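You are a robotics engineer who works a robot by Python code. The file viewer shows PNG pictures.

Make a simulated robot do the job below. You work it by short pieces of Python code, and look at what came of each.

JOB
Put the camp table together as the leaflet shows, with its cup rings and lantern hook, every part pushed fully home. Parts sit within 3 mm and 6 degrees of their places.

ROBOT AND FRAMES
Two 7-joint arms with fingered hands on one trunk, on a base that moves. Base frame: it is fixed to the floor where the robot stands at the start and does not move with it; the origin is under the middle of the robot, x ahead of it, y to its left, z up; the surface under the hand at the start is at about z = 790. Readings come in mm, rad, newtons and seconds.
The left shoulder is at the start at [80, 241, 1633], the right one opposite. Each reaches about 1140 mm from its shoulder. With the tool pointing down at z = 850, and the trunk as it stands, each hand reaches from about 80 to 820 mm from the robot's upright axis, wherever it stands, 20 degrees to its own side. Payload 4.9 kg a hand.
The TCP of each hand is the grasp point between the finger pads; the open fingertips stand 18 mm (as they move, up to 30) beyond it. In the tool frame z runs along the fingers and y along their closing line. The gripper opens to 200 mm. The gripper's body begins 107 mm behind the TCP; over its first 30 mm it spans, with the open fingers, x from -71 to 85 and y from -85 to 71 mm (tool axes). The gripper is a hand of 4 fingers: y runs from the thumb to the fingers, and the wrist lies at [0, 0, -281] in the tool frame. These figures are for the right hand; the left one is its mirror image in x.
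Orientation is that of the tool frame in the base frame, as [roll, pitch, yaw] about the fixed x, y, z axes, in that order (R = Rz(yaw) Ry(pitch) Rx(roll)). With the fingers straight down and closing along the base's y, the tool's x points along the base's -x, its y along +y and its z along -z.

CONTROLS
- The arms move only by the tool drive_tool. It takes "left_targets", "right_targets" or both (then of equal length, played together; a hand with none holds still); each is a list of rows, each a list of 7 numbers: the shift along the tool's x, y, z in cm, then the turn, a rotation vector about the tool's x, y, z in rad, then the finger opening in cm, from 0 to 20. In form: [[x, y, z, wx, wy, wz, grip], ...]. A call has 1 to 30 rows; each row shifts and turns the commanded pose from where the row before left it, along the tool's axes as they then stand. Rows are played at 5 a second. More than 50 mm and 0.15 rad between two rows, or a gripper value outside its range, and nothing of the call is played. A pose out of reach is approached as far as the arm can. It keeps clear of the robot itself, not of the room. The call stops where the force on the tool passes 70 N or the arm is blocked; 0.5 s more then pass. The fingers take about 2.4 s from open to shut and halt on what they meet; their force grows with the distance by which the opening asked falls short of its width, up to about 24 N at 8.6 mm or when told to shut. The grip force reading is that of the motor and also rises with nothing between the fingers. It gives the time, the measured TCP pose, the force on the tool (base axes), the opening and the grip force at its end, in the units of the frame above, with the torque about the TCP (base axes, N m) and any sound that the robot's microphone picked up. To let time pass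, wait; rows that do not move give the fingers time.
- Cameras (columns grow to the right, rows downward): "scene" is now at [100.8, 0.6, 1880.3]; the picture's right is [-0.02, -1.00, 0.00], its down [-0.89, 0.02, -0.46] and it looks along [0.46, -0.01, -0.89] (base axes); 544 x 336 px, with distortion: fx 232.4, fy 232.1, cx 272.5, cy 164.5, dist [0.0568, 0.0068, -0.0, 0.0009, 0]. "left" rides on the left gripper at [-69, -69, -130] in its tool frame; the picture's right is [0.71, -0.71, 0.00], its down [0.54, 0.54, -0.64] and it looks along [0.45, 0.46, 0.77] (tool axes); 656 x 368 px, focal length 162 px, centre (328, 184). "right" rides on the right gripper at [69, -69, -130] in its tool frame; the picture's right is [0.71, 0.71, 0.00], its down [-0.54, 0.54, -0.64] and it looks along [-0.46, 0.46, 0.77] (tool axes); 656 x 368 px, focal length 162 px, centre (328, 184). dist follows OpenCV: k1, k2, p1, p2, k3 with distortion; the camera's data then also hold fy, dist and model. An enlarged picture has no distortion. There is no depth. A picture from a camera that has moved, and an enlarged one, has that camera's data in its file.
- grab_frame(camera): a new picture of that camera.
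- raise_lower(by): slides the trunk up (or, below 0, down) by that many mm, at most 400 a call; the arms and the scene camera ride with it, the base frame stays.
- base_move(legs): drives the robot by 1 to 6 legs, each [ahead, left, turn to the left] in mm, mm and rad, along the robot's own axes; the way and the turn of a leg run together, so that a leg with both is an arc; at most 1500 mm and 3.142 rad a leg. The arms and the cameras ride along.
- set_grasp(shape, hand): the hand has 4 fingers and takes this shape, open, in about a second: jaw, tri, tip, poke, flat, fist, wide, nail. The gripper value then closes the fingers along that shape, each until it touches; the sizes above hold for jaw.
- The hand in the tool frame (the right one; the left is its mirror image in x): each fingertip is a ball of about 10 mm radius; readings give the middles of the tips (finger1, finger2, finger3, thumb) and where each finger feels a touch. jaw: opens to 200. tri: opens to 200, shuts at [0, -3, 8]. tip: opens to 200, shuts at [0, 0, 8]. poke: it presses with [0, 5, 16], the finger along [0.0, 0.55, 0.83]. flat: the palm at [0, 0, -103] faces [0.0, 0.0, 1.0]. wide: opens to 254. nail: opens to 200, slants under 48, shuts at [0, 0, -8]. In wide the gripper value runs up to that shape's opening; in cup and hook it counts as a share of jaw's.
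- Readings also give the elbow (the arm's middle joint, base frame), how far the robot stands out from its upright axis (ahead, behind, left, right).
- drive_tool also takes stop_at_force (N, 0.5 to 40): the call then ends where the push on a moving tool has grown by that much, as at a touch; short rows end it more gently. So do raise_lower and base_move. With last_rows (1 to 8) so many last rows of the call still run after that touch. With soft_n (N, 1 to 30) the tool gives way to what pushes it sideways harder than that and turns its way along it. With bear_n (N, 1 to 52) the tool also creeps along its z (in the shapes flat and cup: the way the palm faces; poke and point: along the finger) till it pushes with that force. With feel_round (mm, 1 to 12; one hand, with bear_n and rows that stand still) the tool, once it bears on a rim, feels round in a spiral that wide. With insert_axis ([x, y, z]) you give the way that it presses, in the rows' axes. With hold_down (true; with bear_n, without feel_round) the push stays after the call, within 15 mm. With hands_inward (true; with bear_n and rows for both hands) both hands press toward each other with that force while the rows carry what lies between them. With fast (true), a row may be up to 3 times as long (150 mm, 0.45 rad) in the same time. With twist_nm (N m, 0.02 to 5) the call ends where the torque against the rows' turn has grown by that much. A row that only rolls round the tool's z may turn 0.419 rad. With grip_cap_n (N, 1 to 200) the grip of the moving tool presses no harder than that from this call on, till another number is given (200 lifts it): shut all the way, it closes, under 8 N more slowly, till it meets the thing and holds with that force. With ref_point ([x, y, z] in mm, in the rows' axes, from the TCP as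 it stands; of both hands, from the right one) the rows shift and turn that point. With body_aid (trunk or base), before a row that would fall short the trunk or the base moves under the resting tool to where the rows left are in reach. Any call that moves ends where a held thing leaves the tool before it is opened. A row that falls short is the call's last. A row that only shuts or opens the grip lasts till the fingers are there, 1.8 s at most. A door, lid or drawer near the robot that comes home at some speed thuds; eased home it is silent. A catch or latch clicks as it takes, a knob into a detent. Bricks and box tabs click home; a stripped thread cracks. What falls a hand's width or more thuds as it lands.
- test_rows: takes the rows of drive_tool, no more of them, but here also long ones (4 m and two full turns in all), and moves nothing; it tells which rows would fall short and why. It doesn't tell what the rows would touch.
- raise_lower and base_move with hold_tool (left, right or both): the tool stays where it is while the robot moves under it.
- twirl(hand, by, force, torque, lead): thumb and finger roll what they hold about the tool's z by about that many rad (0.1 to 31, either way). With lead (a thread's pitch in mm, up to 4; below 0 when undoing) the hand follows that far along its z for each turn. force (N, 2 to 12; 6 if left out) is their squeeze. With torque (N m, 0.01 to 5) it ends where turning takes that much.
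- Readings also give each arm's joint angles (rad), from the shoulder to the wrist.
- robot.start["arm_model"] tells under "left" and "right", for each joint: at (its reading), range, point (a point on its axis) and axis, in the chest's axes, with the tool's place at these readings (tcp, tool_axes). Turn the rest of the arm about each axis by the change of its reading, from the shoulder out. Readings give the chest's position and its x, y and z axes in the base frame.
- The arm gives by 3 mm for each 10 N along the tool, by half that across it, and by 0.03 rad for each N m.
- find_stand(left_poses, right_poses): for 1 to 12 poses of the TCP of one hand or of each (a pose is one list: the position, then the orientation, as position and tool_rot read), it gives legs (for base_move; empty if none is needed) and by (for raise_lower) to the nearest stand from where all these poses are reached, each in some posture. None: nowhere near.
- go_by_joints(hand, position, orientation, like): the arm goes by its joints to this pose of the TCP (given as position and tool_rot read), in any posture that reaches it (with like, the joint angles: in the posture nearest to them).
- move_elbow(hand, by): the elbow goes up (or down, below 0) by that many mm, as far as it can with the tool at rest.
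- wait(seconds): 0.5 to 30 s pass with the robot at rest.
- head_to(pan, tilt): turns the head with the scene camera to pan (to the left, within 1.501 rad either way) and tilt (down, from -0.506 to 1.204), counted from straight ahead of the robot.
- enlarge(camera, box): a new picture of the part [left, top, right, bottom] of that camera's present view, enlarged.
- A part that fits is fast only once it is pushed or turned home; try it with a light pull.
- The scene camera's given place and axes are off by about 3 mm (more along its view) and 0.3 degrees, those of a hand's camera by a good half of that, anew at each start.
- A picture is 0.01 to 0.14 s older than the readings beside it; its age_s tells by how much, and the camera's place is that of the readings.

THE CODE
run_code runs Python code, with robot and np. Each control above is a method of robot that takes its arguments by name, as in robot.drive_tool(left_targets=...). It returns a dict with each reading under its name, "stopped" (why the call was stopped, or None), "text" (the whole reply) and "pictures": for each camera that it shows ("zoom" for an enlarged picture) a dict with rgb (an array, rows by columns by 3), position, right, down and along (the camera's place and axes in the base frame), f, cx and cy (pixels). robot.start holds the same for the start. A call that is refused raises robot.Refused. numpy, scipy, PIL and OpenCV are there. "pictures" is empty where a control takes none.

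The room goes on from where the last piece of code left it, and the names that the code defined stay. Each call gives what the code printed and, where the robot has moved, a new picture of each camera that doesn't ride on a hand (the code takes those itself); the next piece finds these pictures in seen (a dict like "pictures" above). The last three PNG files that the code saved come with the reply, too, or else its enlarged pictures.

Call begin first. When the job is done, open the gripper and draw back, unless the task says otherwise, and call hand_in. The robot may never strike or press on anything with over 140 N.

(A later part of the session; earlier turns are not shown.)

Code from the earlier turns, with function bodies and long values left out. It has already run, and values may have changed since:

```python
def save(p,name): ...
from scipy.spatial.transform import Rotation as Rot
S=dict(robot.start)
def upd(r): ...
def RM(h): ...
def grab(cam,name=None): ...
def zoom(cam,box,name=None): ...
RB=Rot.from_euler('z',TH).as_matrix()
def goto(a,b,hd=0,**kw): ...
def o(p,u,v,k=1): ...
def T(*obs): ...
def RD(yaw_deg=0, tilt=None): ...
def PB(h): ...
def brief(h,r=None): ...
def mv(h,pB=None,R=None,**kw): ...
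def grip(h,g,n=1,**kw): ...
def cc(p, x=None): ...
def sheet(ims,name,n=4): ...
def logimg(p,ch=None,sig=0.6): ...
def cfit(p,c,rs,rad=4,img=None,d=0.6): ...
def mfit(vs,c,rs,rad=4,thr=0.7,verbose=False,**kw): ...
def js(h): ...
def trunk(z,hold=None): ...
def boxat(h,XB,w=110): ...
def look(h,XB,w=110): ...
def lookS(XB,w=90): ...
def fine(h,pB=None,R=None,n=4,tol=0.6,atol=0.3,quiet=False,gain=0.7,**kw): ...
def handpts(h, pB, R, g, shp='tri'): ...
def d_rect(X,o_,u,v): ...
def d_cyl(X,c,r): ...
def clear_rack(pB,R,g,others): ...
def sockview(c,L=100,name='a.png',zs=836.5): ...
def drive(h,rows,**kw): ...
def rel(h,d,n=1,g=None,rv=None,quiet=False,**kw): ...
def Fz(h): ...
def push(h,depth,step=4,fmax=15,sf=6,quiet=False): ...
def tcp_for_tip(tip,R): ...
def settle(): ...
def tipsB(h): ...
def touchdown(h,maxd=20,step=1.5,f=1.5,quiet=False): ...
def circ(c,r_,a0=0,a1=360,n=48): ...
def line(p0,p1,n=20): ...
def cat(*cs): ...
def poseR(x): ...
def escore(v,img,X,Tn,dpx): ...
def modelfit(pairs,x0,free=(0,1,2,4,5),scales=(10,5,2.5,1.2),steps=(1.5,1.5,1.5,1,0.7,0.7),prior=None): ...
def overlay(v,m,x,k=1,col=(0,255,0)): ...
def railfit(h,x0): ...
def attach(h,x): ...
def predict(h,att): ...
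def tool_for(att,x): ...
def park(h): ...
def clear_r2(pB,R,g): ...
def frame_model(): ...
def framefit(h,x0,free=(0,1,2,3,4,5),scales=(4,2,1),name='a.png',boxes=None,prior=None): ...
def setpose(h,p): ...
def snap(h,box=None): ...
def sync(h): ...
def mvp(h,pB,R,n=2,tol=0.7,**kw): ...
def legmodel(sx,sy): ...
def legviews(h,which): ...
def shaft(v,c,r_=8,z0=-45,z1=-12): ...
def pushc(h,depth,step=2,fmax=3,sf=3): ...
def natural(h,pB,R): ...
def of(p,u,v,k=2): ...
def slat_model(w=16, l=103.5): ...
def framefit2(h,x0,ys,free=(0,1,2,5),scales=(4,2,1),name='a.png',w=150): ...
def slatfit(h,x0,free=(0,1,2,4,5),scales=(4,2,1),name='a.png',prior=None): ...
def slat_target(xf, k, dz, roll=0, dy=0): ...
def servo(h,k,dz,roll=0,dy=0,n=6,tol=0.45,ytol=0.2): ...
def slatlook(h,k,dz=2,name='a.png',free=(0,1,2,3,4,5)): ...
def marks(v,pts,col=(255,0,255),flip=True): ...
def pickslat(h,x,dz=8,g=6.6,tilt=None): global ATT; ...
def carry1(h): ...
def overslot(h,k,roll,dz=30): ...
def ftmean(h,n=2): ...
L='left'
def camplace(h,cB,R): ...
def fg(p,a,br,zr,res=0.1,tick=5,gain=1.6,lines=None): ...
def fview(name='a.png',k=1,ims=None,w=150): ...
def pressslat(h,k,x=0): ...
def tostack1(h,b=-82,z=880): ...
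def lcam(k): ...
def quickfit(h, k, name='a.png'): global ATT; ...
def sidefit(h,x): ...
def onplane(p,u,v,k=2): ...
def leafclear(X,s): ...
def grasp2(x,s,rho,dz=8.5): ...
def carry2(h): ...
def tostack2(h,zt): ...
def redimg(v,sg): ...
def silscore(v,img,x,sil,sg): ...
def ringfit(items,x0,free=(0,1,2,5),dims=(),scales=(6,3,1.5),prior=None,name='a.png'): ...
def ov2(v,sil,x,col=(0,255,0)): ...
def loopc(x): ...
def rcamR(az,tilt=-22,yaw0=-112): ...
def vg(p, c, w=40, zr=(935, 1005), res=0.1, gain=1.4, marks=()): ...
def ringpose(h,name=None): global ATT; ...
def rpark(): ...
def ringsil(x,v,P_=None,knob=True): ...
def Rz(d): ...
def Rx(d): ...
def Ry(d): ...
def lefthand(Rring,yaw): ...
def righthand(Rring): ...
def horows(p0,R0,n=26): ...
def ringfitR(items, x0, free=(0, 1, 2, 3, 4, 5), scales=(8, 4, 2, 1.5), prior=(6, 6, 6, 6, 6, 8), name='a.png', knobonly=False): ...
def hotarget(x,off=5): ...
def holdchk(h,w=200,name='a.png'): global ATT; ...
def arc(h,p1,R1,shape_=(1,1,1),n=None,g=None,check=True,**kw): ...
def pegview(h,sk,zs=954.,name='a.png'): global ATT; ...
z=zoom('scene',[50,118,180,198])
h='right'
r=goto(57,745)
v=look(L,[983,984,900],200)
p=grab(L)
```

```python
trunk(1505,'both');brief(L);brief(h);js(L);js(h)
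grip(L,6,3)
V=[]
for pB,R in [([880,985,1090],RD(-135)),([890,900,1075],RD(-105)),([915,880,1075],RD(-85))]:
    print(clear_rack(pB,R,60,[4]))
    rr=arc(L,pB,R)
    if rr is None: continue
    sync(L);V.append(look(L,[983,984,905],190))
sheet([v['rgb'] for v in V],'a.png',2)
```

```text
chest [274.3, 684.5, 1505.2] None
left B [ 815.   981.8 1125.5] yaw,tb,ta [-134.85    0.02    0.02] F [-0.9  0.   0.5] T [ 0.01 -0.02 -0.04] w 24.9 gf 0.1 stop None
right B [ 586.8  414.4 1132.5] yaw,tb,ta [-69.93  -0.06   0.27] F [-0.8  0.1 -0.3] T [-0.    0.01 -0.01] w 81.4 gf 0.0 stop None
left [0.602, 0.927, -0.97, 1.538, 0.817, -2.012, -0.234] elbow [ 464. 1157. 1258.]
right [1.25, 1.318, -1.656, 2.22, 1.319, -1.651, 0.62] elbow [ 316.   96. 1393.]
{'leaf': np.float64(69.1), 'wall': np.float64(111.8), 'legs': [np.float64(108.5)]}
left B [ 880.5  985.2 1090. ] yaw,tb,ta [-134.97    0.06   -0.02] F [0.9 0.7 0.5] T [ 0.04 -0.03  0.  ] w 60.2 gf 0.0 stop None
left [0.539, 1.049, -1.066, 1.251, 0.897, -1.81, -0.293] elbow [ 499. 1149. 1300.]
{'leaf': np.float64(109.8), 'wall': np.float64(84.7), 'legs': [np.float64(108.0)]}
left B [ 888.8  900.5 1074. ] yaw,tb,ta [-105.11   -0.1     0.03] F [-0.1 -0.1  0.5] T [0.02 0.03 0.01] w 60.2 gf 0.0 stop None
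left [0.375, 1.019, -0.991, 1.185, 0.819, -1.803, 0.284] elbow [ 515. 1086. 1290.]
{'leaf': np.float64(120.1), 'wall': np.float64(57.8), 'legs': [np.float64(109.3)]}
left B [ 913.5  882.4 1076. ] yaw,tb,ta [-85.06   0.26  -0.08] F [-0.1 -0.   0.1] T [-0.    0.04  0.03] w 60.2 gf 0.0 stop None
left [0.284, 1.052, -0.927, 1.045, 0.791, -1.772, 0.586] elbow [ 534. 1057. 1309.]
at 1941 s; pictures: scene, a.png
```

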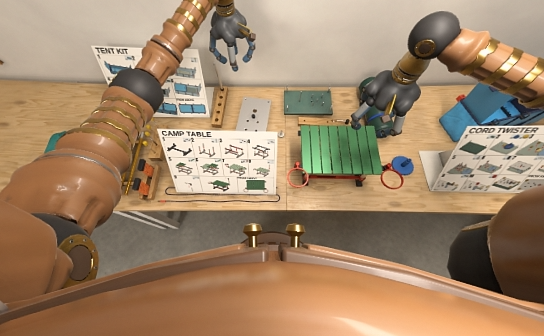

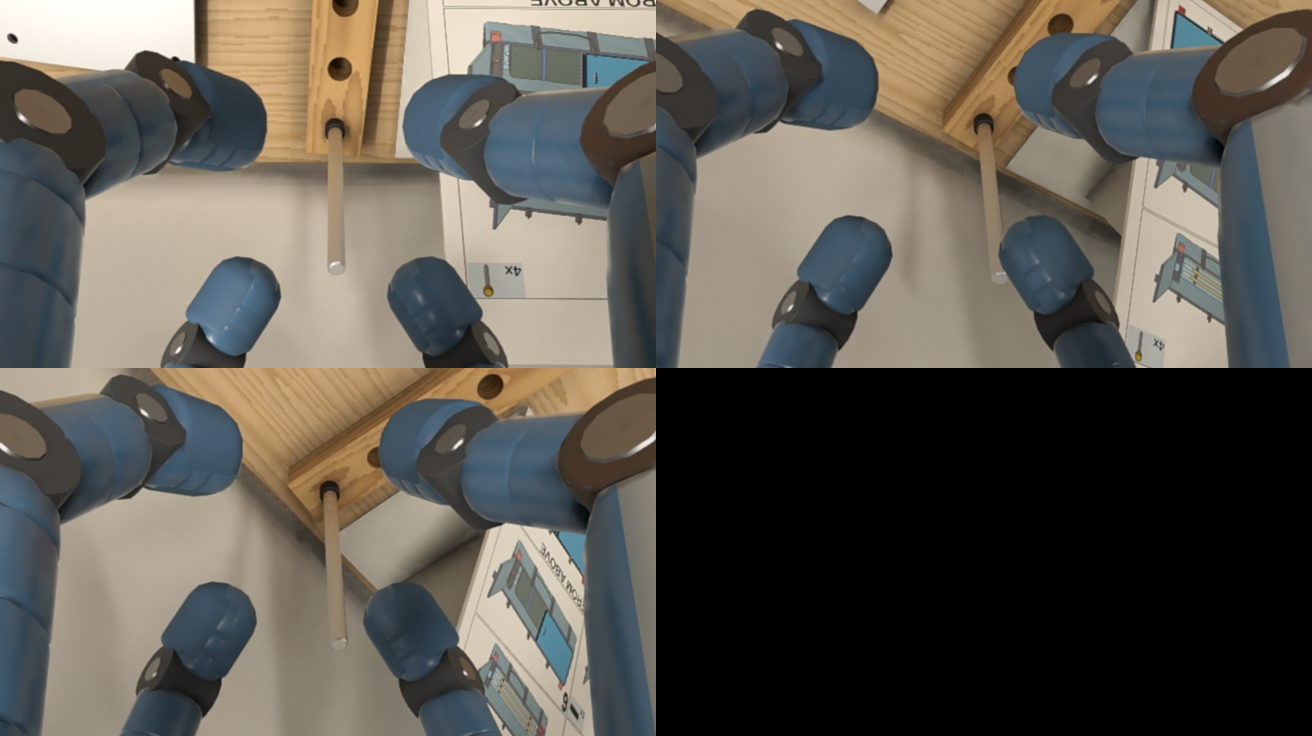

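```python
print(T(of(V[0],336.5,267.5),of(V[1],1000-656,277),of(V[2],339,644-368)))
print(T(of(V[0],335,126),of(V[1],984-656,121),of(V[2],329.5,488-368)))
w=look(L,[983,984,985],50);w2=look(L,[983,984,830],50)
sheet([vg(w,[983,984],15,(965,1000),0.06),vg(w2,[983,984],20,(810,855),0.075)],'a.png',2)
```

```text
(array([ 924.1, 1040.8,  986.5]), [35.09, 7.98, 27.54])
(array([ 932.6, 1037.8, 1033.4]), [27.77, 7.04, 21.77])
left dir [-0.8  0.6] cam [ 851.  807. 1206.]
left dir [-0.8  0.6] cam [ 851.  807. 1206.]
at 1941 s; pictures: a.png
```

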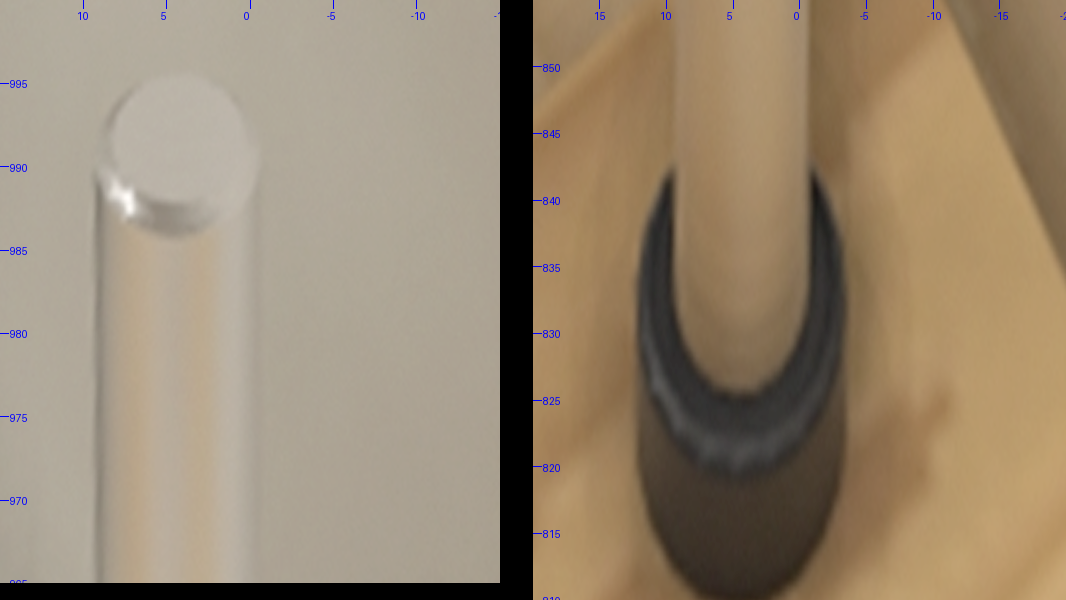

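```python
pt,res=T(o(V[0],336.5,267.5,1),o(V[1],1000-656,277,1),o(V[2],339,644-368,1));print(pt,res)
pc,res=T(o(V[0],335,130,1),o(V[1],984.5-656,124,1),o(V[2],330,491-368,1));print(pc,res)
for tb in (0,-3,-5,-8):
  for ta in (0,3,6):
    R=RD(-135,(ta,tb));ax=(RB.T@R)[:,2]
    for dz in (12,30):
        g=pt+[0,0,-dz]-8*ax
        print(tb,ta,dz,ax.round(2),clear_rack(g,R,26,[]))
```

```text
[980.9 987.4 990.1] [0.87, 0.83, 0.88]
[980.7 987.5 826.7] [2.0, 0.22, 1.79]
0 0 12 [ 0.  0. -1.] {'leaf': np.float64(7.2), 'wall': np.float64(14.3), 'legs': []}
0 0 30 [ 0.  0. -1.] {'leaf': np.float64(2.8), 'wall': np.float64(14.3), 'legs': []}
0 3 12 [-0.    0.05 -1.  ] {'leaf': np.float64(9.3), 'wall': np.float64(14.3), 'legs': []}
0 3 30 [-0.    0.05 -1.  ] {'leaf': np.float64(5.3), 'wall': np.float64(14.3), 'legs': []}
0 6 12 [ 0.    0.1  -0.99] {'leaf': np.float64(11.5), 'wall': np.float64(14.3), 'legs': []}
0 6 30 [ 0.    0.1  -0.99] {'leaf': np.float64(7.8), 'wall': np.float64(14.3), 'legs': []}
-3 0 12 [ 0.05  0.   -1.  ] {'leaf': np.float64(7.6), 'wall': np.float64(18.2), 'legs': []}
-3 0 30 [ 0.05  0.   -1.  ] {'leaf': np.float64(3.2), 'wall': np.float64(18.2), 'legs': []}
-3 3 12 [ 0.05  0.05 -1.  ] {'leaf': np.float64(9.7), 'wall': np.float64(18.1), 'legs': []}
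-3 3 30 [ 0.05  0.05 -1.  ] {'leaf': np.float64(5.7), 'wall': np.float64(18.1), 'legs': []}
-3 6 12 [ 0.05  0.1  -0.99] {'leaf': np.float64(11.9), 'wall': np.float64(18.1), 'legs': []}
-3 6 30 [ 0.05  0.1  -0.99] {'leaf': np.float64(8.2), 'wall': np.float64(18.1), 'legs': []}
-5 0 12 [ 0.09  0.   -1.  ] {'leaf': np.float64(7.8), 'wall': np.float64(20.2), 'legs': []}
-5 0 30 [ 0.09  0.   -1.  ] {'leaf': np.float64(3.5), 'wall': np.float64(20.2), 'legs': []}
-5 3 12 [ 0.09  0.05 -0.99] {'leaf': np.float64(9.9), 'wall': np.float64(20.1), 'legs': []}
-5 3 30 [ 0.09  0.05 -0.99] {'leaf': np.float64(5.9), 'wall': np.float64(20.1), 'legs': []}
-5 6 12 [ 0.09  0.1  -0.99] {'leaf': np.float64(12.0), 'wall': np.float64(20.0), 'legs': []}
-5 6 30 [ 0.09  0.1  -0.99] {'leaf': np.float64(8.4), 'wall': np.float64(20.0), 'legs': []}
-8 0 12 [ 0.14 -0.   -0.99] {'leaf': np.float64(8.1), 'wall': np.float64(23.3), 'legs': []}
-8 0 30 [ 0.14 -0.   -0.99] {'leaf': np.float64(3.9), 'wall': np.float64(23.3), 'legs': []}
-8 3 12 [ 0.14  0.05 -0.99] {'leaf': np.float64(10.2), 'wall': np.float64(23.2), 'legs': []}
-8 3 30 [ 0.14  0.05 -0.99] {'leaf': np.float64(6.3), 'wall': np.float64(23.2), 'legs': []}
-8 6 12 [ 0.14  0.1  -0.98] {'leaf': np.float64(12.0), 'wall': np.float64(23.0), 'legs': []}
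-8 6 30 [ 0.14  0.1  -0.98] {'leaf': np.float64(8.7), 'wall': np.float64(23.0), 'legs': []}
at 1941 s; pictures: none, as the robot has not moved
```

```python
POLE=np.array([980.8,987.4,990.1])
Rg=RD(-135,(4,-8));ax=(RB.T@Rg)[:,2]
gP=POLE+[0,0,-20]-8*ax
print(gP,clear_rack(gP,Rg,26,[]))
grip(L,2.8,3)
rr=arc(L,gP+[-40,-15,90],Rg)
mv(L,gP+[0,0,48],Rg,step=10,stop_at_force=3);js(L)
sync(L);print(tipsB(L))
v=look(L,POLE,120);save(v,'a.png')
```

```text
[979.68752057 986.84376028 978.00272022] {'leaf': np.float64(9.1), 'wall': np.float64(23.2), 'legs': []}
left B [ 938.4  970.5 1066.5] yaw,tb,ta [-134.32   -7.76    3.96] F [ 0.1  0.8 -0.1] T [ 0.01 -0.03  0.  ] w 28.0 gf 0.0 stop None
left [0.463, 1.082, -1.114, 1.133, 0.805, -1.635, -0.29] elbow [ 516. 1125. 1308.]
left B [ 980.1  987.8 1026.5] yaw,tb,ta [-134.68   -8.11    3.92] F [-0.   0.4  0.4] T [0.   0.03 0.05] w 28.0 gf 0.1 stop None
left [0.363, 1.115, -1.087, 0.85, 0.806, -1.482, -0.417] elbow [ 537. 1085. 1325.]
[[ 965.75886044  971.62586002 1017.97371035]
 [ 999.56271744  971.22372926 1021.83085219]
 [ 998.5597465  1004.90660524 1024.6358325 ]
 [ 964.6746012  1004.97822056 1019.3281212 ]]
at 1948 s; pictures: scene, a.png
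```

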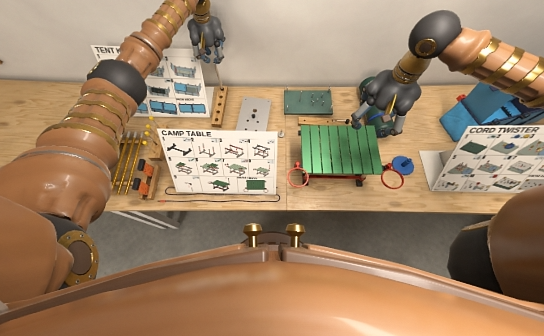

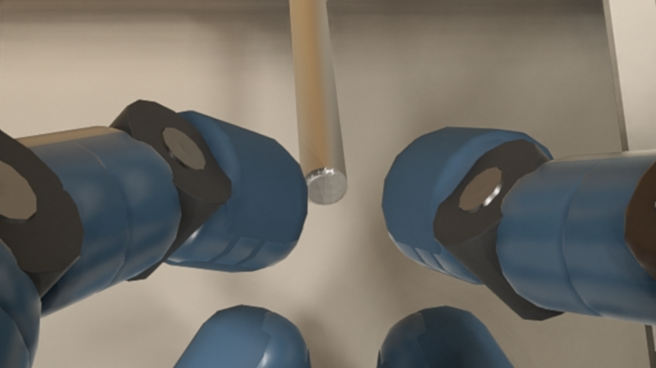

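```python
r=mv(L,gP+[0,0,20],Rg,step=7,stop_at_force=2.5)
sync(L);v1=look(L,POLE,100)
if not r['stopped']:
    r=mv(L,gP,Rg,step=5,stop_at_force=2.5)
sync(L);v2=look(L,POLE+[0,0,-10],100);print(tipsB(L).mean(0));js(L)
print(T(o(V[0],336.5,267.5,1),o(V[2],339,644-368,1),o(v,326,186,1)))
sheet([v1['rgb'],v2['rgb']],'a.png',2)
```

```text
left B [978.8 987.  996.6] yaw,tb,ta [-134.98   -8.01    4.32] F [ 0.3 -0.3  0.5] T [0.01 0.   0.01] w 28.0 gf 0.0 stop None
left B [976.9 988.5 978.3] yaw,tb,ta [-134.56   -7.77    3.93] F [-0.7 -0.6 -0.1] T [ 0.01 -0.03  0.  ] w 28.0 gf 0.0 stop None
[979.08226777 986.80546708 971.43824372]
left [0.328, 1.08, -1.082, 0.757, 0.785, -1.4, -0.442] elbow [ 534. 1071. 1308.]
(array([980.4, 987.3, 991.1]), [0.68, 0.9, 0.54])
at 1952 s; pictures: scene, a.png
```

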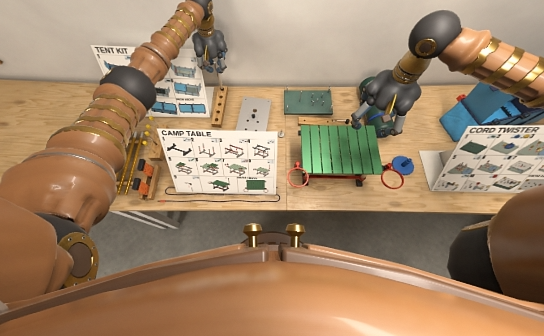

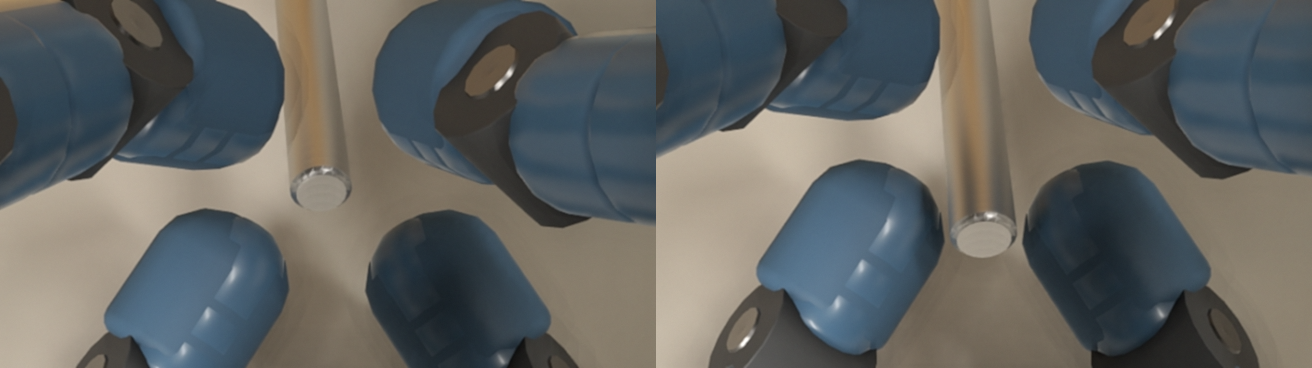

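```python
rel(L,[1.2,0.3,0],1)
r=grip(L,0,5,grip_cap_n=20);brief(L);print(tipsB(L).round(1));print(ftmean(L))
print([k for k in S if 'touch' in k], [S[k] for k in S if 'touch' in k and 'left' in k])
sync(L);v2=look(L,POLE+[0,0,-60],200);save(v2,'a.png')
```

```text
left B [978.4 987.2 979.3] yaw,tb,ta [-134.55   -7.81    3.97] F [-0.1 -0.   0.1] T [-0.01 -0.    0.  ] w 28.0 gf 0.0 stop None
left B [978.2 987.1 979.2] yaw,tb,ta [-134.5    -7.85    3.94] F [ 0.1 -1.3  0.1] T [0.02 0.03 0.02] w 5.6 gf 20.1 stop None
[[970.8 979.3 970.5]
 [987.9 978.9 971.8]
 [987.  994.6 972.9]
 [971.7 995.2 970.5]]
(array([-0.11514136, -0.13871722, -0.3       ]), array([-0.03396442,  0.02638973, -0.02      ]))
['left_touch', 'right_touch'] [[[-4.9, -0.1, 9.1], [-0.8, 4.3, 7.8], [4.3, 1.4, 7.7], [0.4, -4.9, 8.0]]]
at 1956 s; pictures: scene, a.png
```

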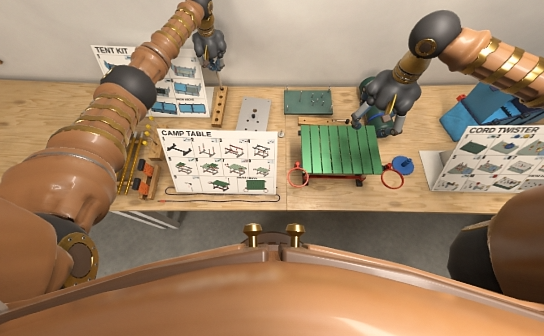

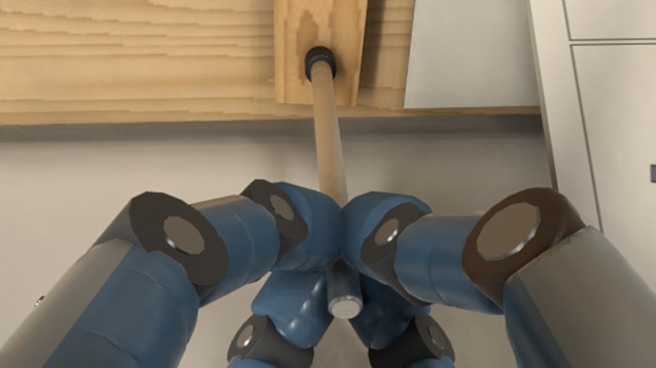

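```python
for i in range(3):
    r=rel(L,[0,0,8],2,stop_at_force=5)
    if r['stopped']: break
if not r['stopped']: r=rel(L,[0,0,26],4,stop_at_force=5)
sync(L);v2=look(L,PB(L)+[0,0,-120],160);save(v2,'a.png');print(S['left_touch'])
```

```text
left B [978.3 987.9 985.4] yaw,tb,ta [-134.5    -7.85    3.94] F [ 0.5  0.  -0.3] T [-0.03  0.01 -0.02] w 5.5 gf 20.2 stop None
left B [980.8 988.6 994. ] yaw,tb,ta [-134.64   -7.9     3.72] F [-0.2  0.1 -1.5] T [ 0.01 -0.03  0.01] w 5.5 gf 20.1 stop None
left B [ 978.   987.  1002.9] yaw,tb,ta [-134.64   -7.9     3.72] F [ 0.9  0.4 -0.9] T [-0.01  0.01  0.01] w 5.5 gf 19.4 stop None
left B [ 977.1  987.1 1028.9] yaw,tb,ta [-134.64   -7.9     3.72] F [1.1 0.  0.1] T [-0.02  0.   -0.02] w 5.5 gf 19.4 stop None
[[-5.5, 0.0, 7.7], [-0.4, 5.1, 8.3], [3.7, 0.2, 7.1], [-0.1, -4.6, 7.9]]
at 1961 s; pictures: scene, a.png
```

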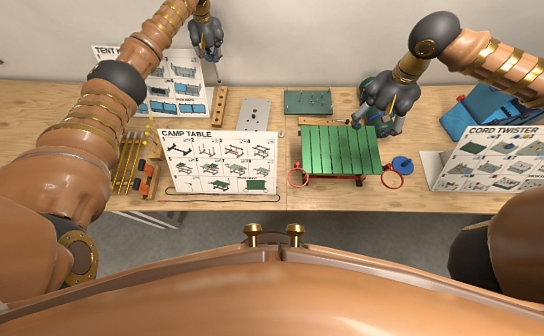

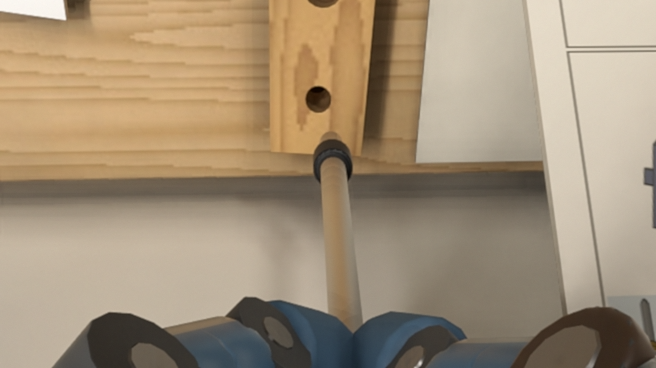

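```python
r=mv(L,[900,950,1075],Rg,step=15)
r=mv(L,[820,940,1110],RD(-135,(2,-4)),step=15)
trunk(1630);brief(L);brief(h);js(L);js(h)
sync(L);v2=look(L,PB(L)+[0,0,-120],160);save(v2,'a.png');print(S['left_touch'])
z=lookS(PB(L)+[0,0,-80],90);save(z,'b.png')
```

```text
left B [ 899.5  952.7 1073.8] yaw,tb,ta [-134.49   -8.17    4.1 ] F [0.7 0.2 0.2] T [-0.02  0.02 -0.01] w 5.5 gf 20.5 stop None
left B [ 817.7  940.4 1108.7] yaw,tb,ta [-135.05   -4.      2.24] F [ 0.9 -0.6 -0.4] T [ 0.01  0.01 -0.03] w 5.5 gf 19.7 stop None
chest [273.5, 684.2, 1631.0] None
left B [ 818.1  939.2 1235.8] yaw,tb,ta [-135.22   -3.84    2.15] F [ 1.  -0.3 -0.9] T [ 0.01  0.01 -0.03] w 5.6 gf 20.1 stop None
right B [ 586.5  413.9 1258.2] yaw,tb,ta [-69.99   0.26   0.27] F [-0.4 -0.3  0.3] T [-0.01 -0.02  0.02] w 81.4 gf 0.0 stop None
left [0.642, 1.038, -1.222, 1.581, 0.934, -1.847, -0.056] elbow [ 478. 1181. 1418.]
right [1.25, 1.318, -1.655, 2.22, 1.321, -1.653, 0.621] elbow [ 315.   97. 1515.]
[[-4.2, -0.1, 8.1], [-0.6, 5.6, 7.7], [5.7, -0.8, 6.5], [0.0, -5.1, 7.9]]
at 1967 s; pictures: scene, a.png, b.png
```

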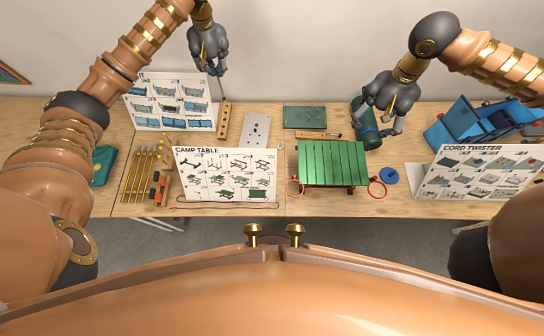

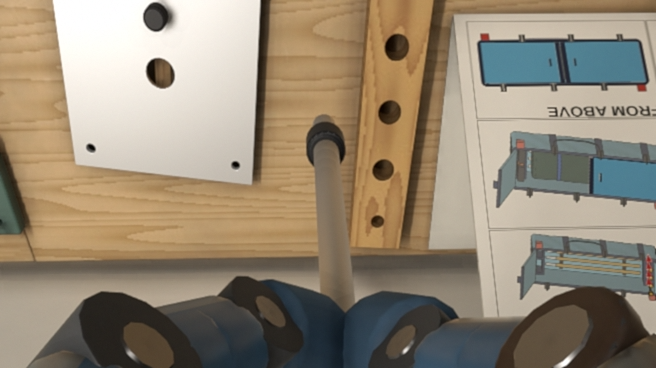

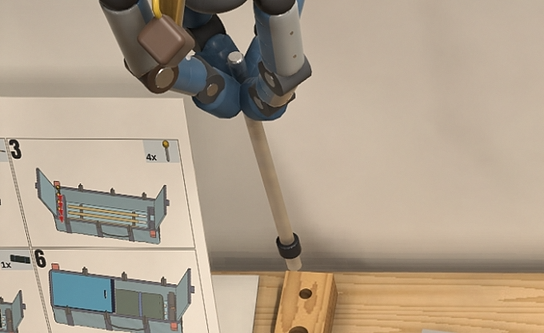

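```python
r=goto(-60,170)
print(r['stopped']);brief(L);brief(h);print(S['left_touch'])
sync(L);v2=look(L,PB(L)+[0,0,-150],160);save(v2,'a.png')
```

```text
base [-66.045 155.925   0.001] None
None
left B [ 696.1  362.7 1237.4] yaw,tb,ta [-135.05   -3.96    2.28] F [ 0.7 -1.   0.2] T [0.01 0.   0.01] w 5.5 gf 20.1 stop None
right B [ 465.5 -162.  1258.4] yaw,tb,ta [-69.88   0.15   0.31] F [ 0.1 -0.5  0.6] T [ 0.   -0.01 -0.02] w 81.4 gf 0.0 stop None
[[-4.1, -0.3, 8.0], [0.2, 5.0, 8.2], [5.5, 0.0, 6.6], [0.2, -4.6, 7.9]]
at 1972 s; pictures: scene, a.png
```

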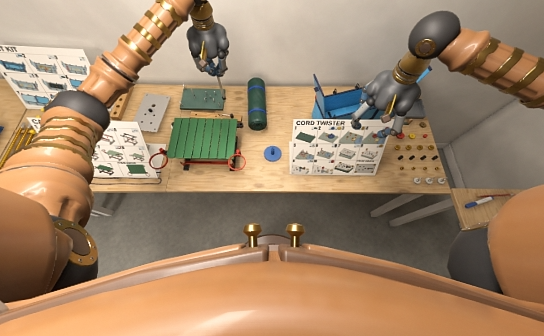

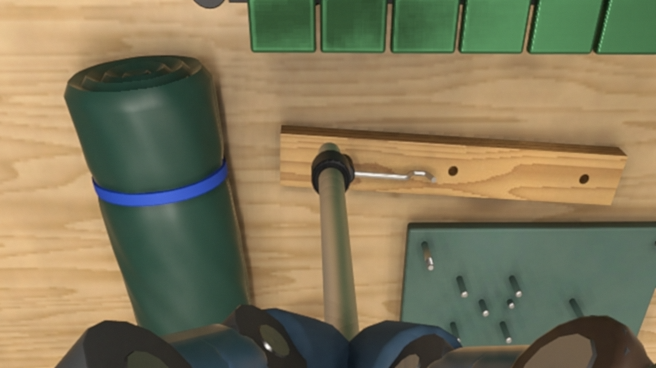

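```python
R0=RM(L)
Rn=RB@Rot.from_euler('z',-90,degrees=True).as_matrix()@RB.T@R0
arc(L,[660,360,1200],Rn)
grip(h,1.5,3)
Rv=RD(-72)
arc(h,[500,160,1130],Rv)
print(camplace(h,[480,215,1045],Rv))
js(L);js(h)
```

```text
left B [ 658.7  359.5 1200.4] yaw,tb,ta [135.01  -2.33  -3.91] F [-0.6 -1.  -1.2] T [0.03 0.01 0.01] w 5.3 gf 20.1 stop None
left [0.782, 1.161, -1.491, 1.662, 1.18, -1.599, -1.513] elbow [ 340.  658. 1455.]
right B [ 500.5  161.2 1128.9] yaw,tb,ta [-72.05  -0.3    0.1 ] F [-0.5 -0.   0.2] T [0.02 0.01 0.  ] w 14.6 gf 0.1 stop None
right [0.515, 1.096, -1.703, 1.88, 1.072, -1.593, 1.077] elbow [ 380. -242. 1420.]
[566.49016983 171.15501451 915.48988704]
left [0.784, 1.161, -1.492, 1.667, 1.18, -1.6, -1.511] elbow [ 340.  658. 1455.]
right [0.515, 1.096, -1.703, 1.88, 1.072, -1.593, 1.077] elbow [ 380. -242. 1420.]
at 1984 s; pictures: scene
```

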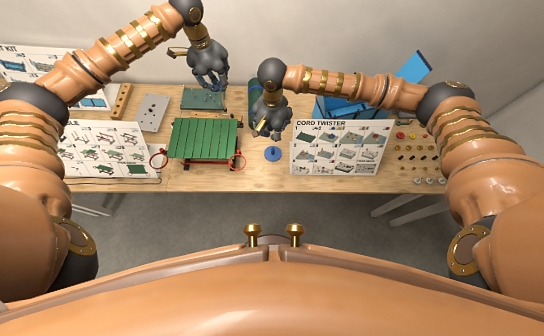

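```python
mv(h,[560,178,1060],Rv,quiet=True)
mv(h,[560,178,925],Rv,step=20,stop_at_force=4)
mv(L,[649,306,1175],Rn,step=15,stop_at_force=4)
sync(L);sync(h)
vr=look(h,[649,306,1000],200);vl=look(L,[649,306,980],90)
sheet([vr['rgb'],vl['rgb']],'a.png',2)
p=grab(h);save(p,'b.png')
```

```text
right B [561.2 180.5 926.2] yaw,tb,ta [-72.11  -0.1   -0.03] F [-0.6  0.   0.2] T [-0.    0.01 -0.04] w 14.6 gf 0.1 stop None
left B [ 650.1  304.1 1174.8] yaw,tb,ta [134.5   -2.18  -3.97] F [-0.9  0.3 -0.6] T [-0.03  0.    0.02] w 5.2 gf 20.0 stop None
at 1996 s; pictures: scene, a.png, b.png
```

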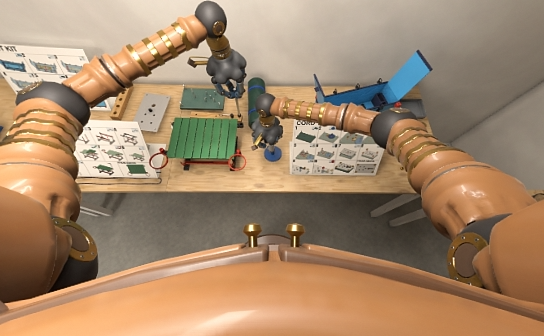

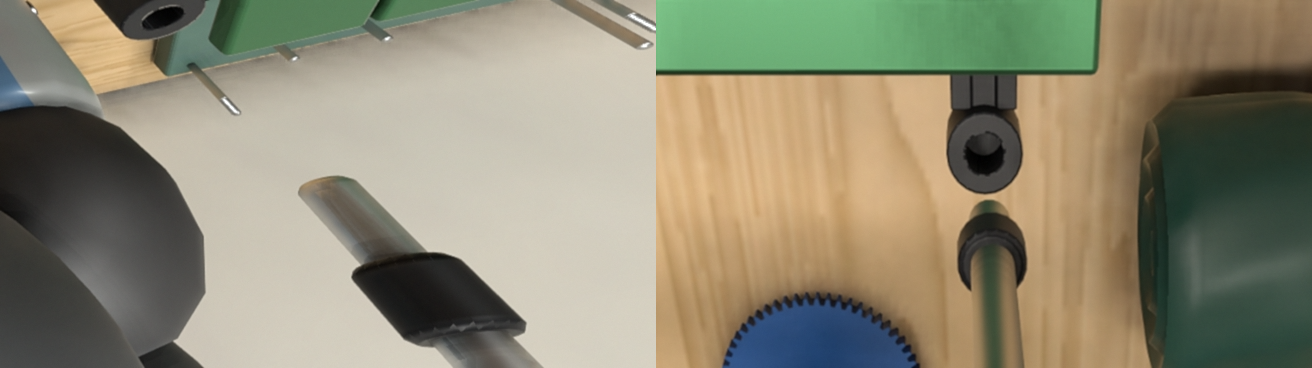

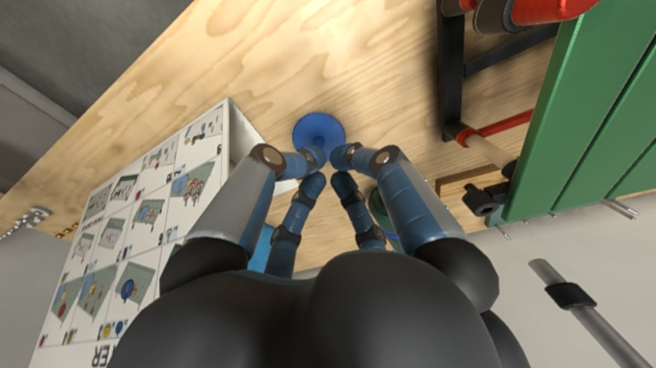

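```python
vr=snap(h,[430,160,656,368]);vr=cc(vr)
vl=look(L,[649,306,1040],130)
sheet([vg(vr,[649,306],25,(940,1080),0.16),vg(vl,[649,306],25,(940,1150),0.24)],'a.png',2)
```

```text
left dir [-0.42  0.91] cam [ 473.  225. 1053.]
left dir [1.   0.04] cam [ 645.  410. 1298.]
at 1996 s; pictures: a.png
```

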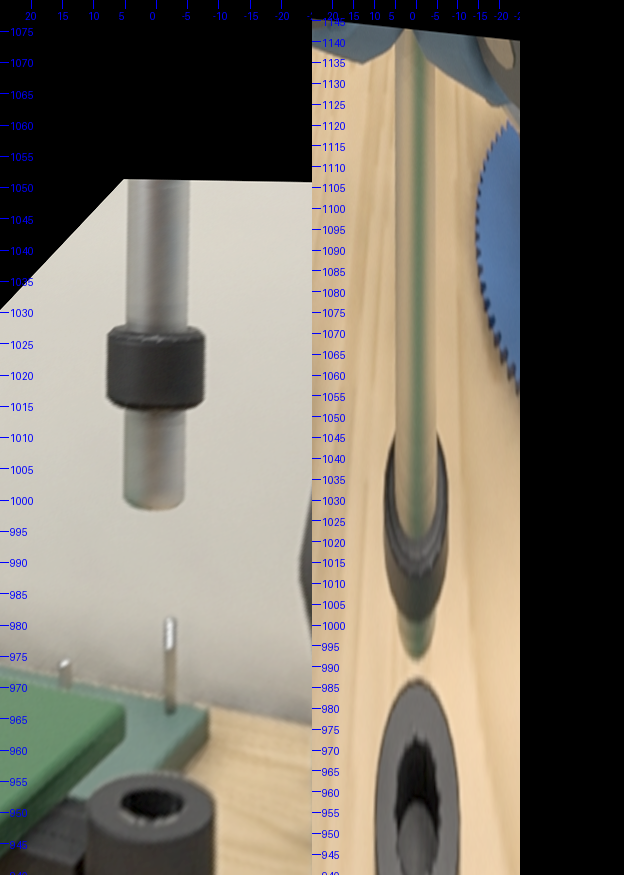

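```python
rel(L,[0,0,-41],8,stop_at_force=2.5)
def poleview(name='a.png',c=(649,306),zr=(940,995)):
    sync(L);sync(h)
    vr=look(h,[c[0],c[1],966],110);vl=look(L,[c[0],c[1],962],60)
    sheet([vg(vr,c,18,zr,0.065),vg(vl,c,18,(925,1000),0.08)],name,2);return vr,vl
vr,vl=poleview()
```

```text
left B [ 648.4  303.1 1134.1] yaw,tb,ta [134.5   -2.18  -3.97] F [-0.2 -0.1  0.6] T [0.   0.   0.02] w 5.2 gf 19.8 stop None
left dir [-0.42  0.91] cam [ 473.  225. 1053.]
left dir [1.   0.04] cam [ 645.  408. 1257.]
at 1999 s; pictures: scene, a.png
```

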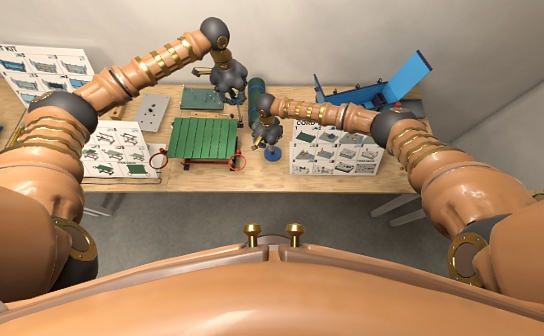

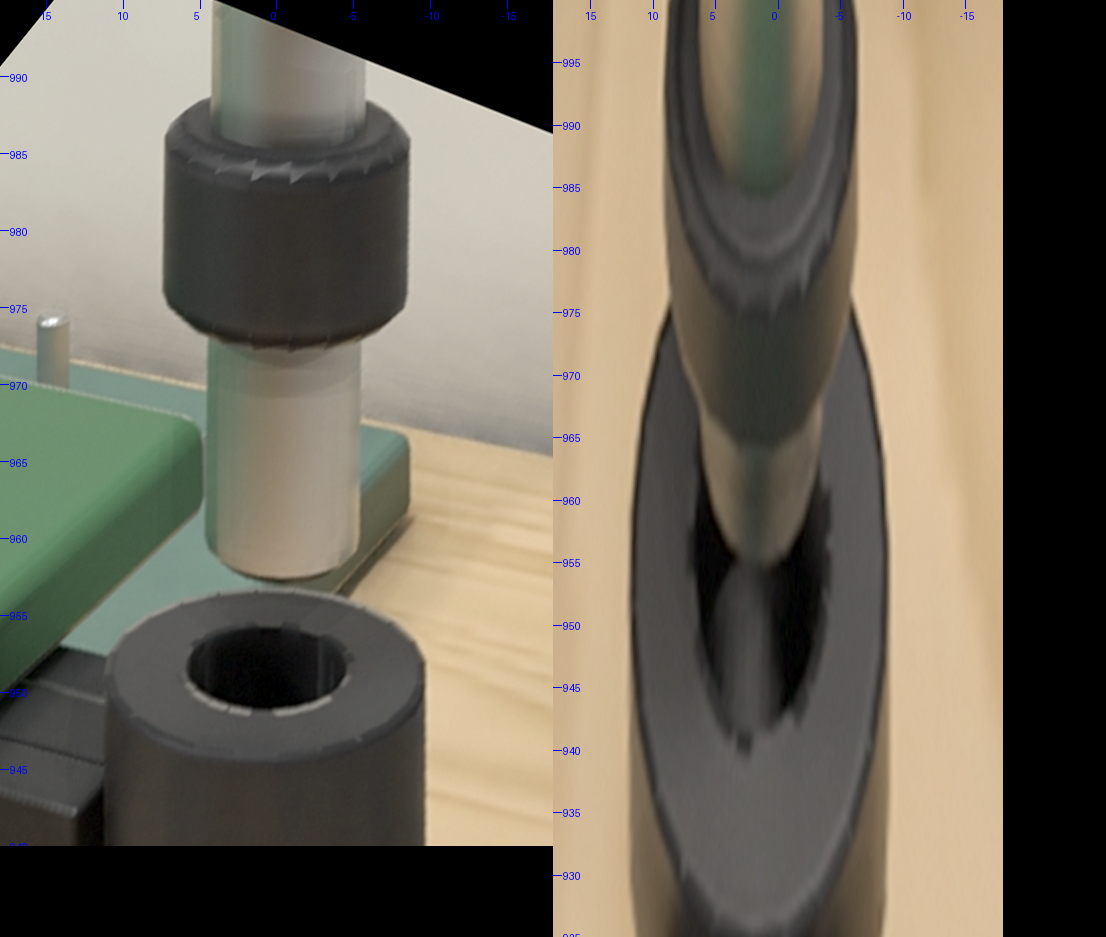

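```python
rel(L,[0.03,3.94,-4],3,rv=[-0.9,0,0],stop_at_force=2.5)
vr,vl=poleview()
```

```text
left B [ 649.1  305.9 1130.4] yaw,tb,ta [134.58  -2.14  -4.57] F [-0.6  0.5 -0.5] T [0.02 0.01 0.02] w 5.2 gf 20.1 stop None
left dir [-0.42  0.91] cam [ 473.  225. 1053.]
left dir [1.   0.03] cam [ 646.  414. 1251.]
at 2001 s; pictures: scene, a.png
```

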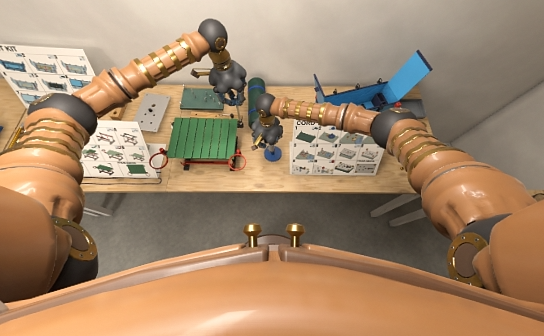

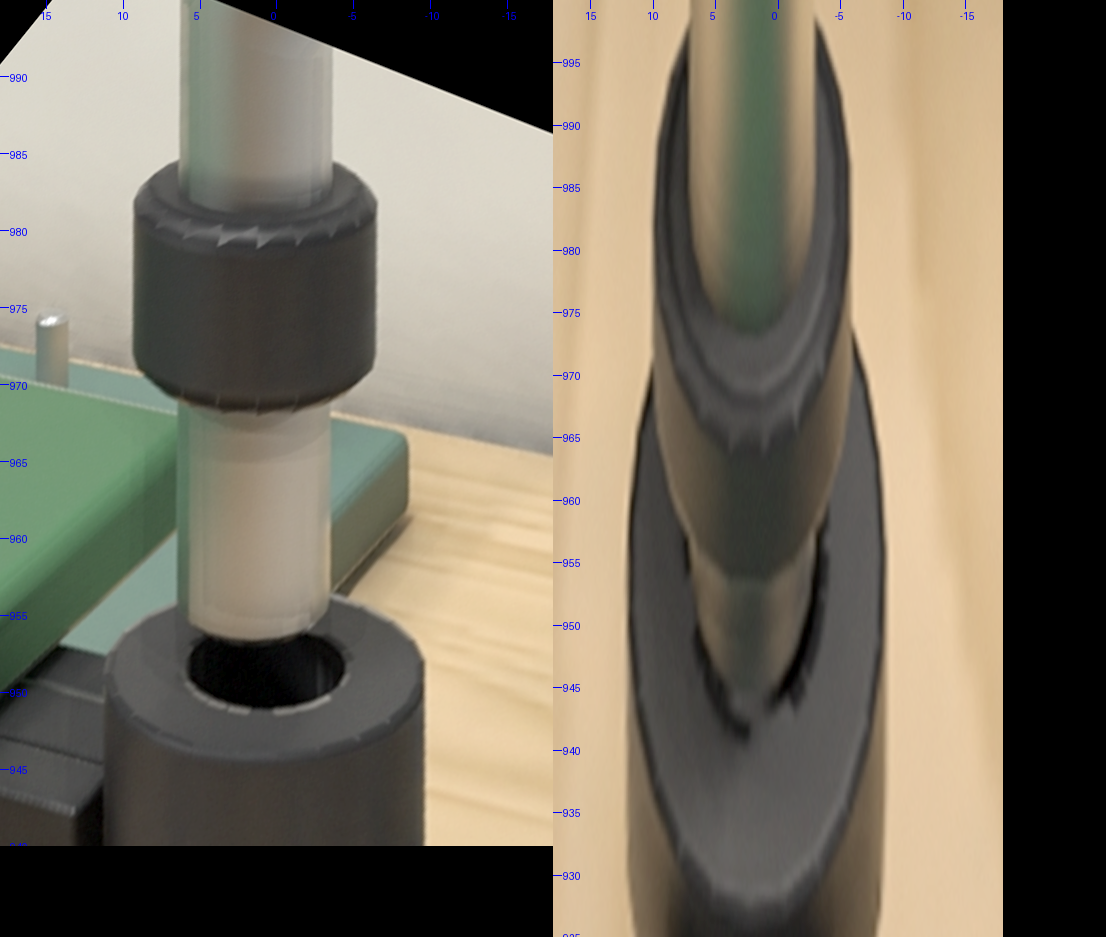

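```python
rel(L,[-0.4,-1.0,-2.5],2,stop_at_force=2.5)
vr,vl=poleview()
```

```text
left B [ 648.5  306.  1129.3] yaw,tb,ta [134.58  -2.14  -4.57] F [-0.3  0.1  0. ] T [-0.03 -0.02 -0.02] w 5.2 gf 19.9 stop None
left dir [-0.42  0.91] cam [ 474.  225. 1053.]
left dir [1.   0.04] cam [ 644.  412. 1250.]
at 2003 s; pictures: scene, a.png
```

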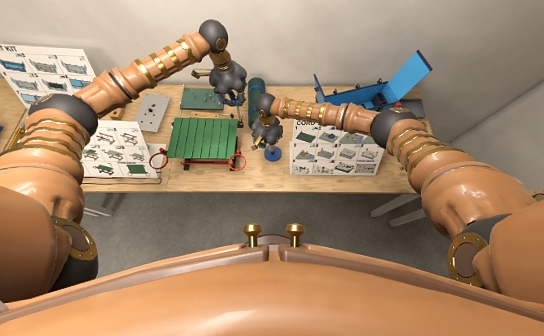

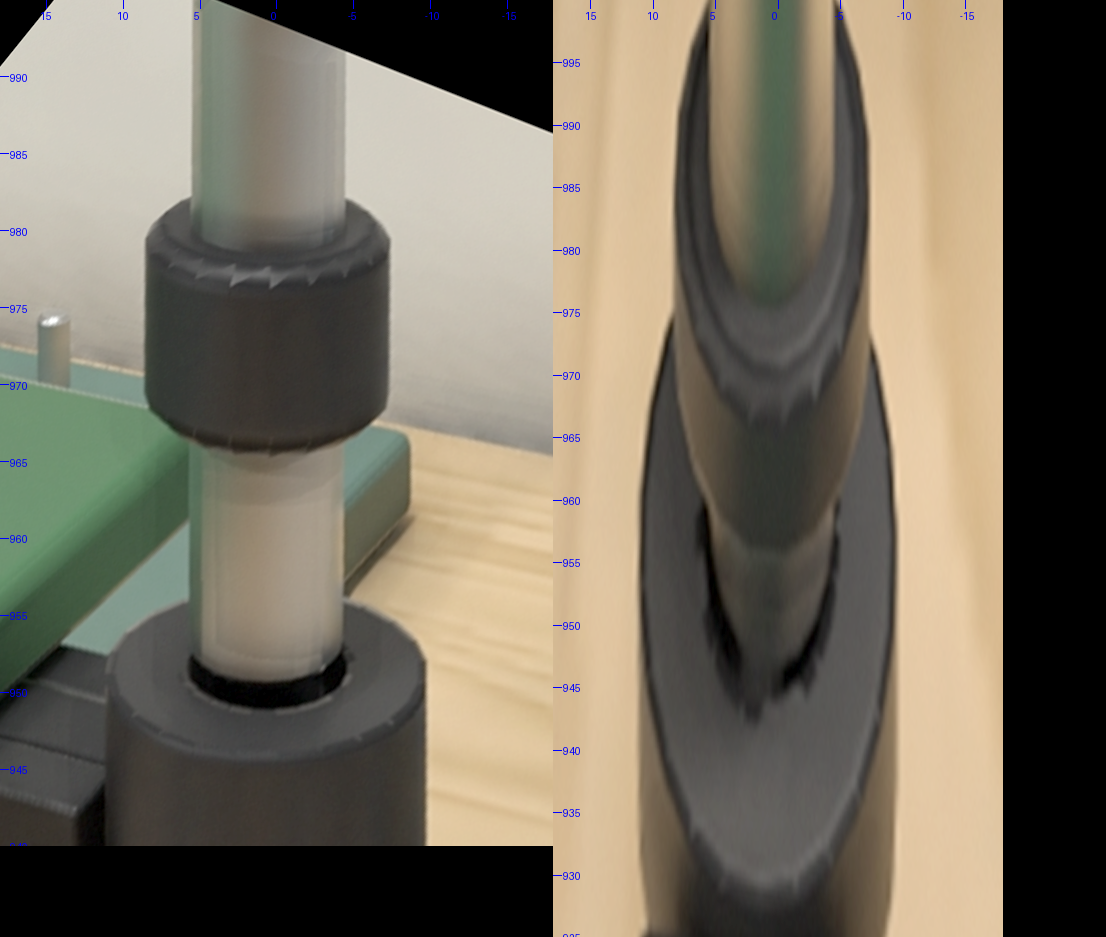

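```python
rel(L,[0.2,0.1,0],1)
hd=pushc(L,8,step=2,fmax=2.5,sf=3);print(hd)
vr,vl=poleview()
```

```text
left B [ 648.5  306.  1129.3] yaw,tb,ta [134.58  -2.14  -4.57] F [-0.7 -0.7 -0.3] T [0.04 0.01 0.02] w 5.2 gf 19.8 stop None
  z [ 649.6  306.5 1126.4] F [0.  0.2 0.5] T [ 0.02 -0.03  0.02] 
  z [ 648.5  306.5 1124.2] F [-0.4  1.   0. ] T [-0.02  0.    0.  ] 
  z [ 650.4  306.8 1123.8] F [ 0.8  0.2 -0.4] T [ 0.   -0.01  0.01] 
  z [ 647.9  305.8 1121.5] F [-0.4 -0.5 -0.1] T [-0.02 -0.01 -0.01] 
[]
left dir [-0.42  0.91] cam [ 474.  225. 1053.]
left dir [1.   0.05] cam [ 644.  413. 1242.]
at 2008 s; pictures: scene, a.png
```

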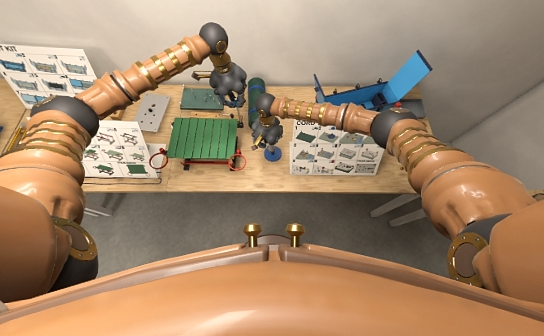

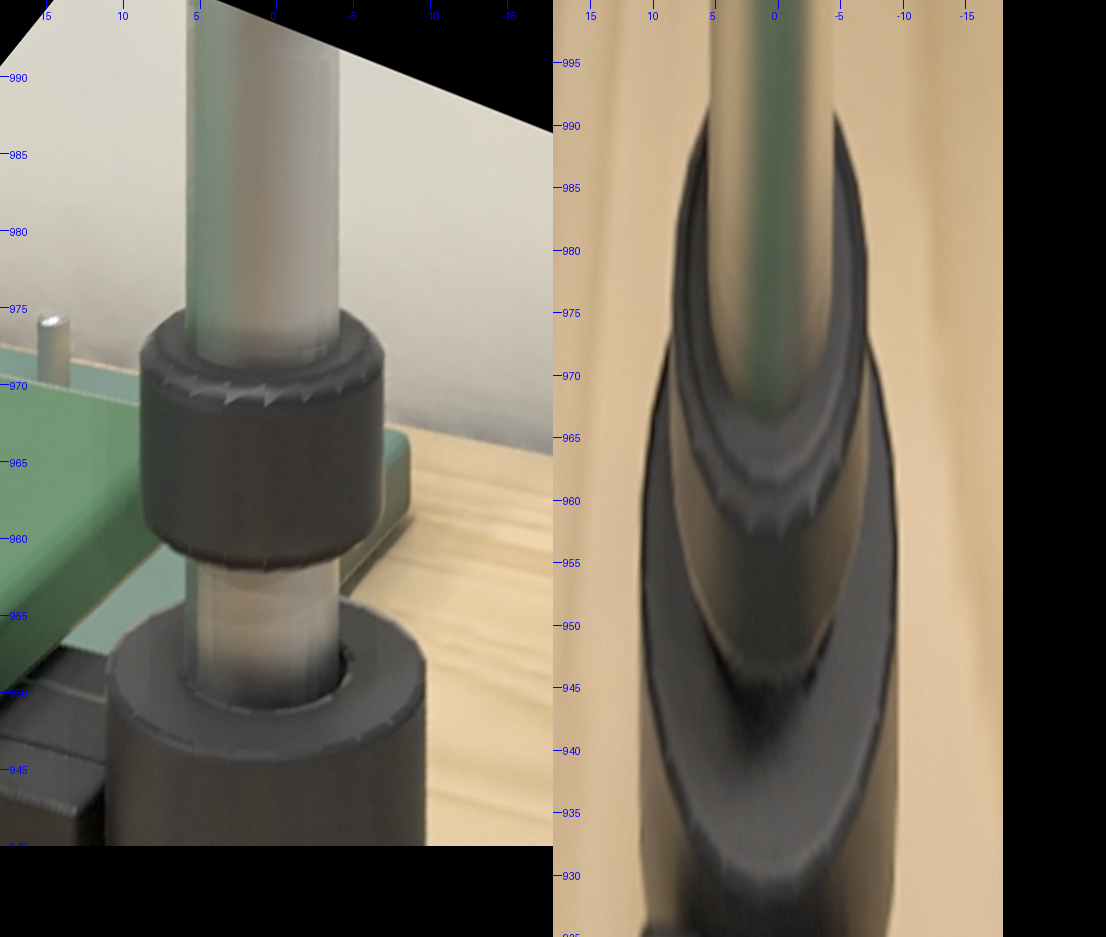

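```python
hd=pushc(L,12,step=1.5,fmax=2.5,sf=3);print(hd)
print(ftmean(L))
vr,vl=poleview()
```

```text
z [ 648.4  306.6 1120.7] F [-0.3 -0.9 -0.1] T [-0.01  0.01  0.01] 
  z [ 648.9  306.  1118.2] F [ 0.5 -0.2 -0.1] T [-0.01 -0.    0.  ] 
  z [ 650.   306.3 1116.9] F [ 0.4 -0.4 -0.3] T [-0.01  0.03  0.02] 
  z [ 650.6  306.6 1114.9] F [-0.1 -1.  -0.2] T [0.01 0.02 0.  ] 
  z [ 648.6  305.1 1114.6] F [-0.8  0.6 -0.5] T [ 0.02 -0.03 -0.01] 
  z [ 648.2  306.8 1112.4] F [-0.5 -0.9  0.4] T [-0.02 -0.03  0.02] 
  >> heard: snap
  z [ 648.6  306.7 1112.2] F [ 2.  -0.2  0.1] T [0.   0.   0.01] STOP
['snap']
(array([1.34306236, 1.44436266, 0.65      ]), array([-0.01008437, -0.01866294, -0.005     ]))
left dir [-0.42  0.91] cam [ 473.  225. 1053.]
left dir [1.   0.05] cam [ 644.  414. 1233.]
at 2017 s; pictures: scene, a.png
```

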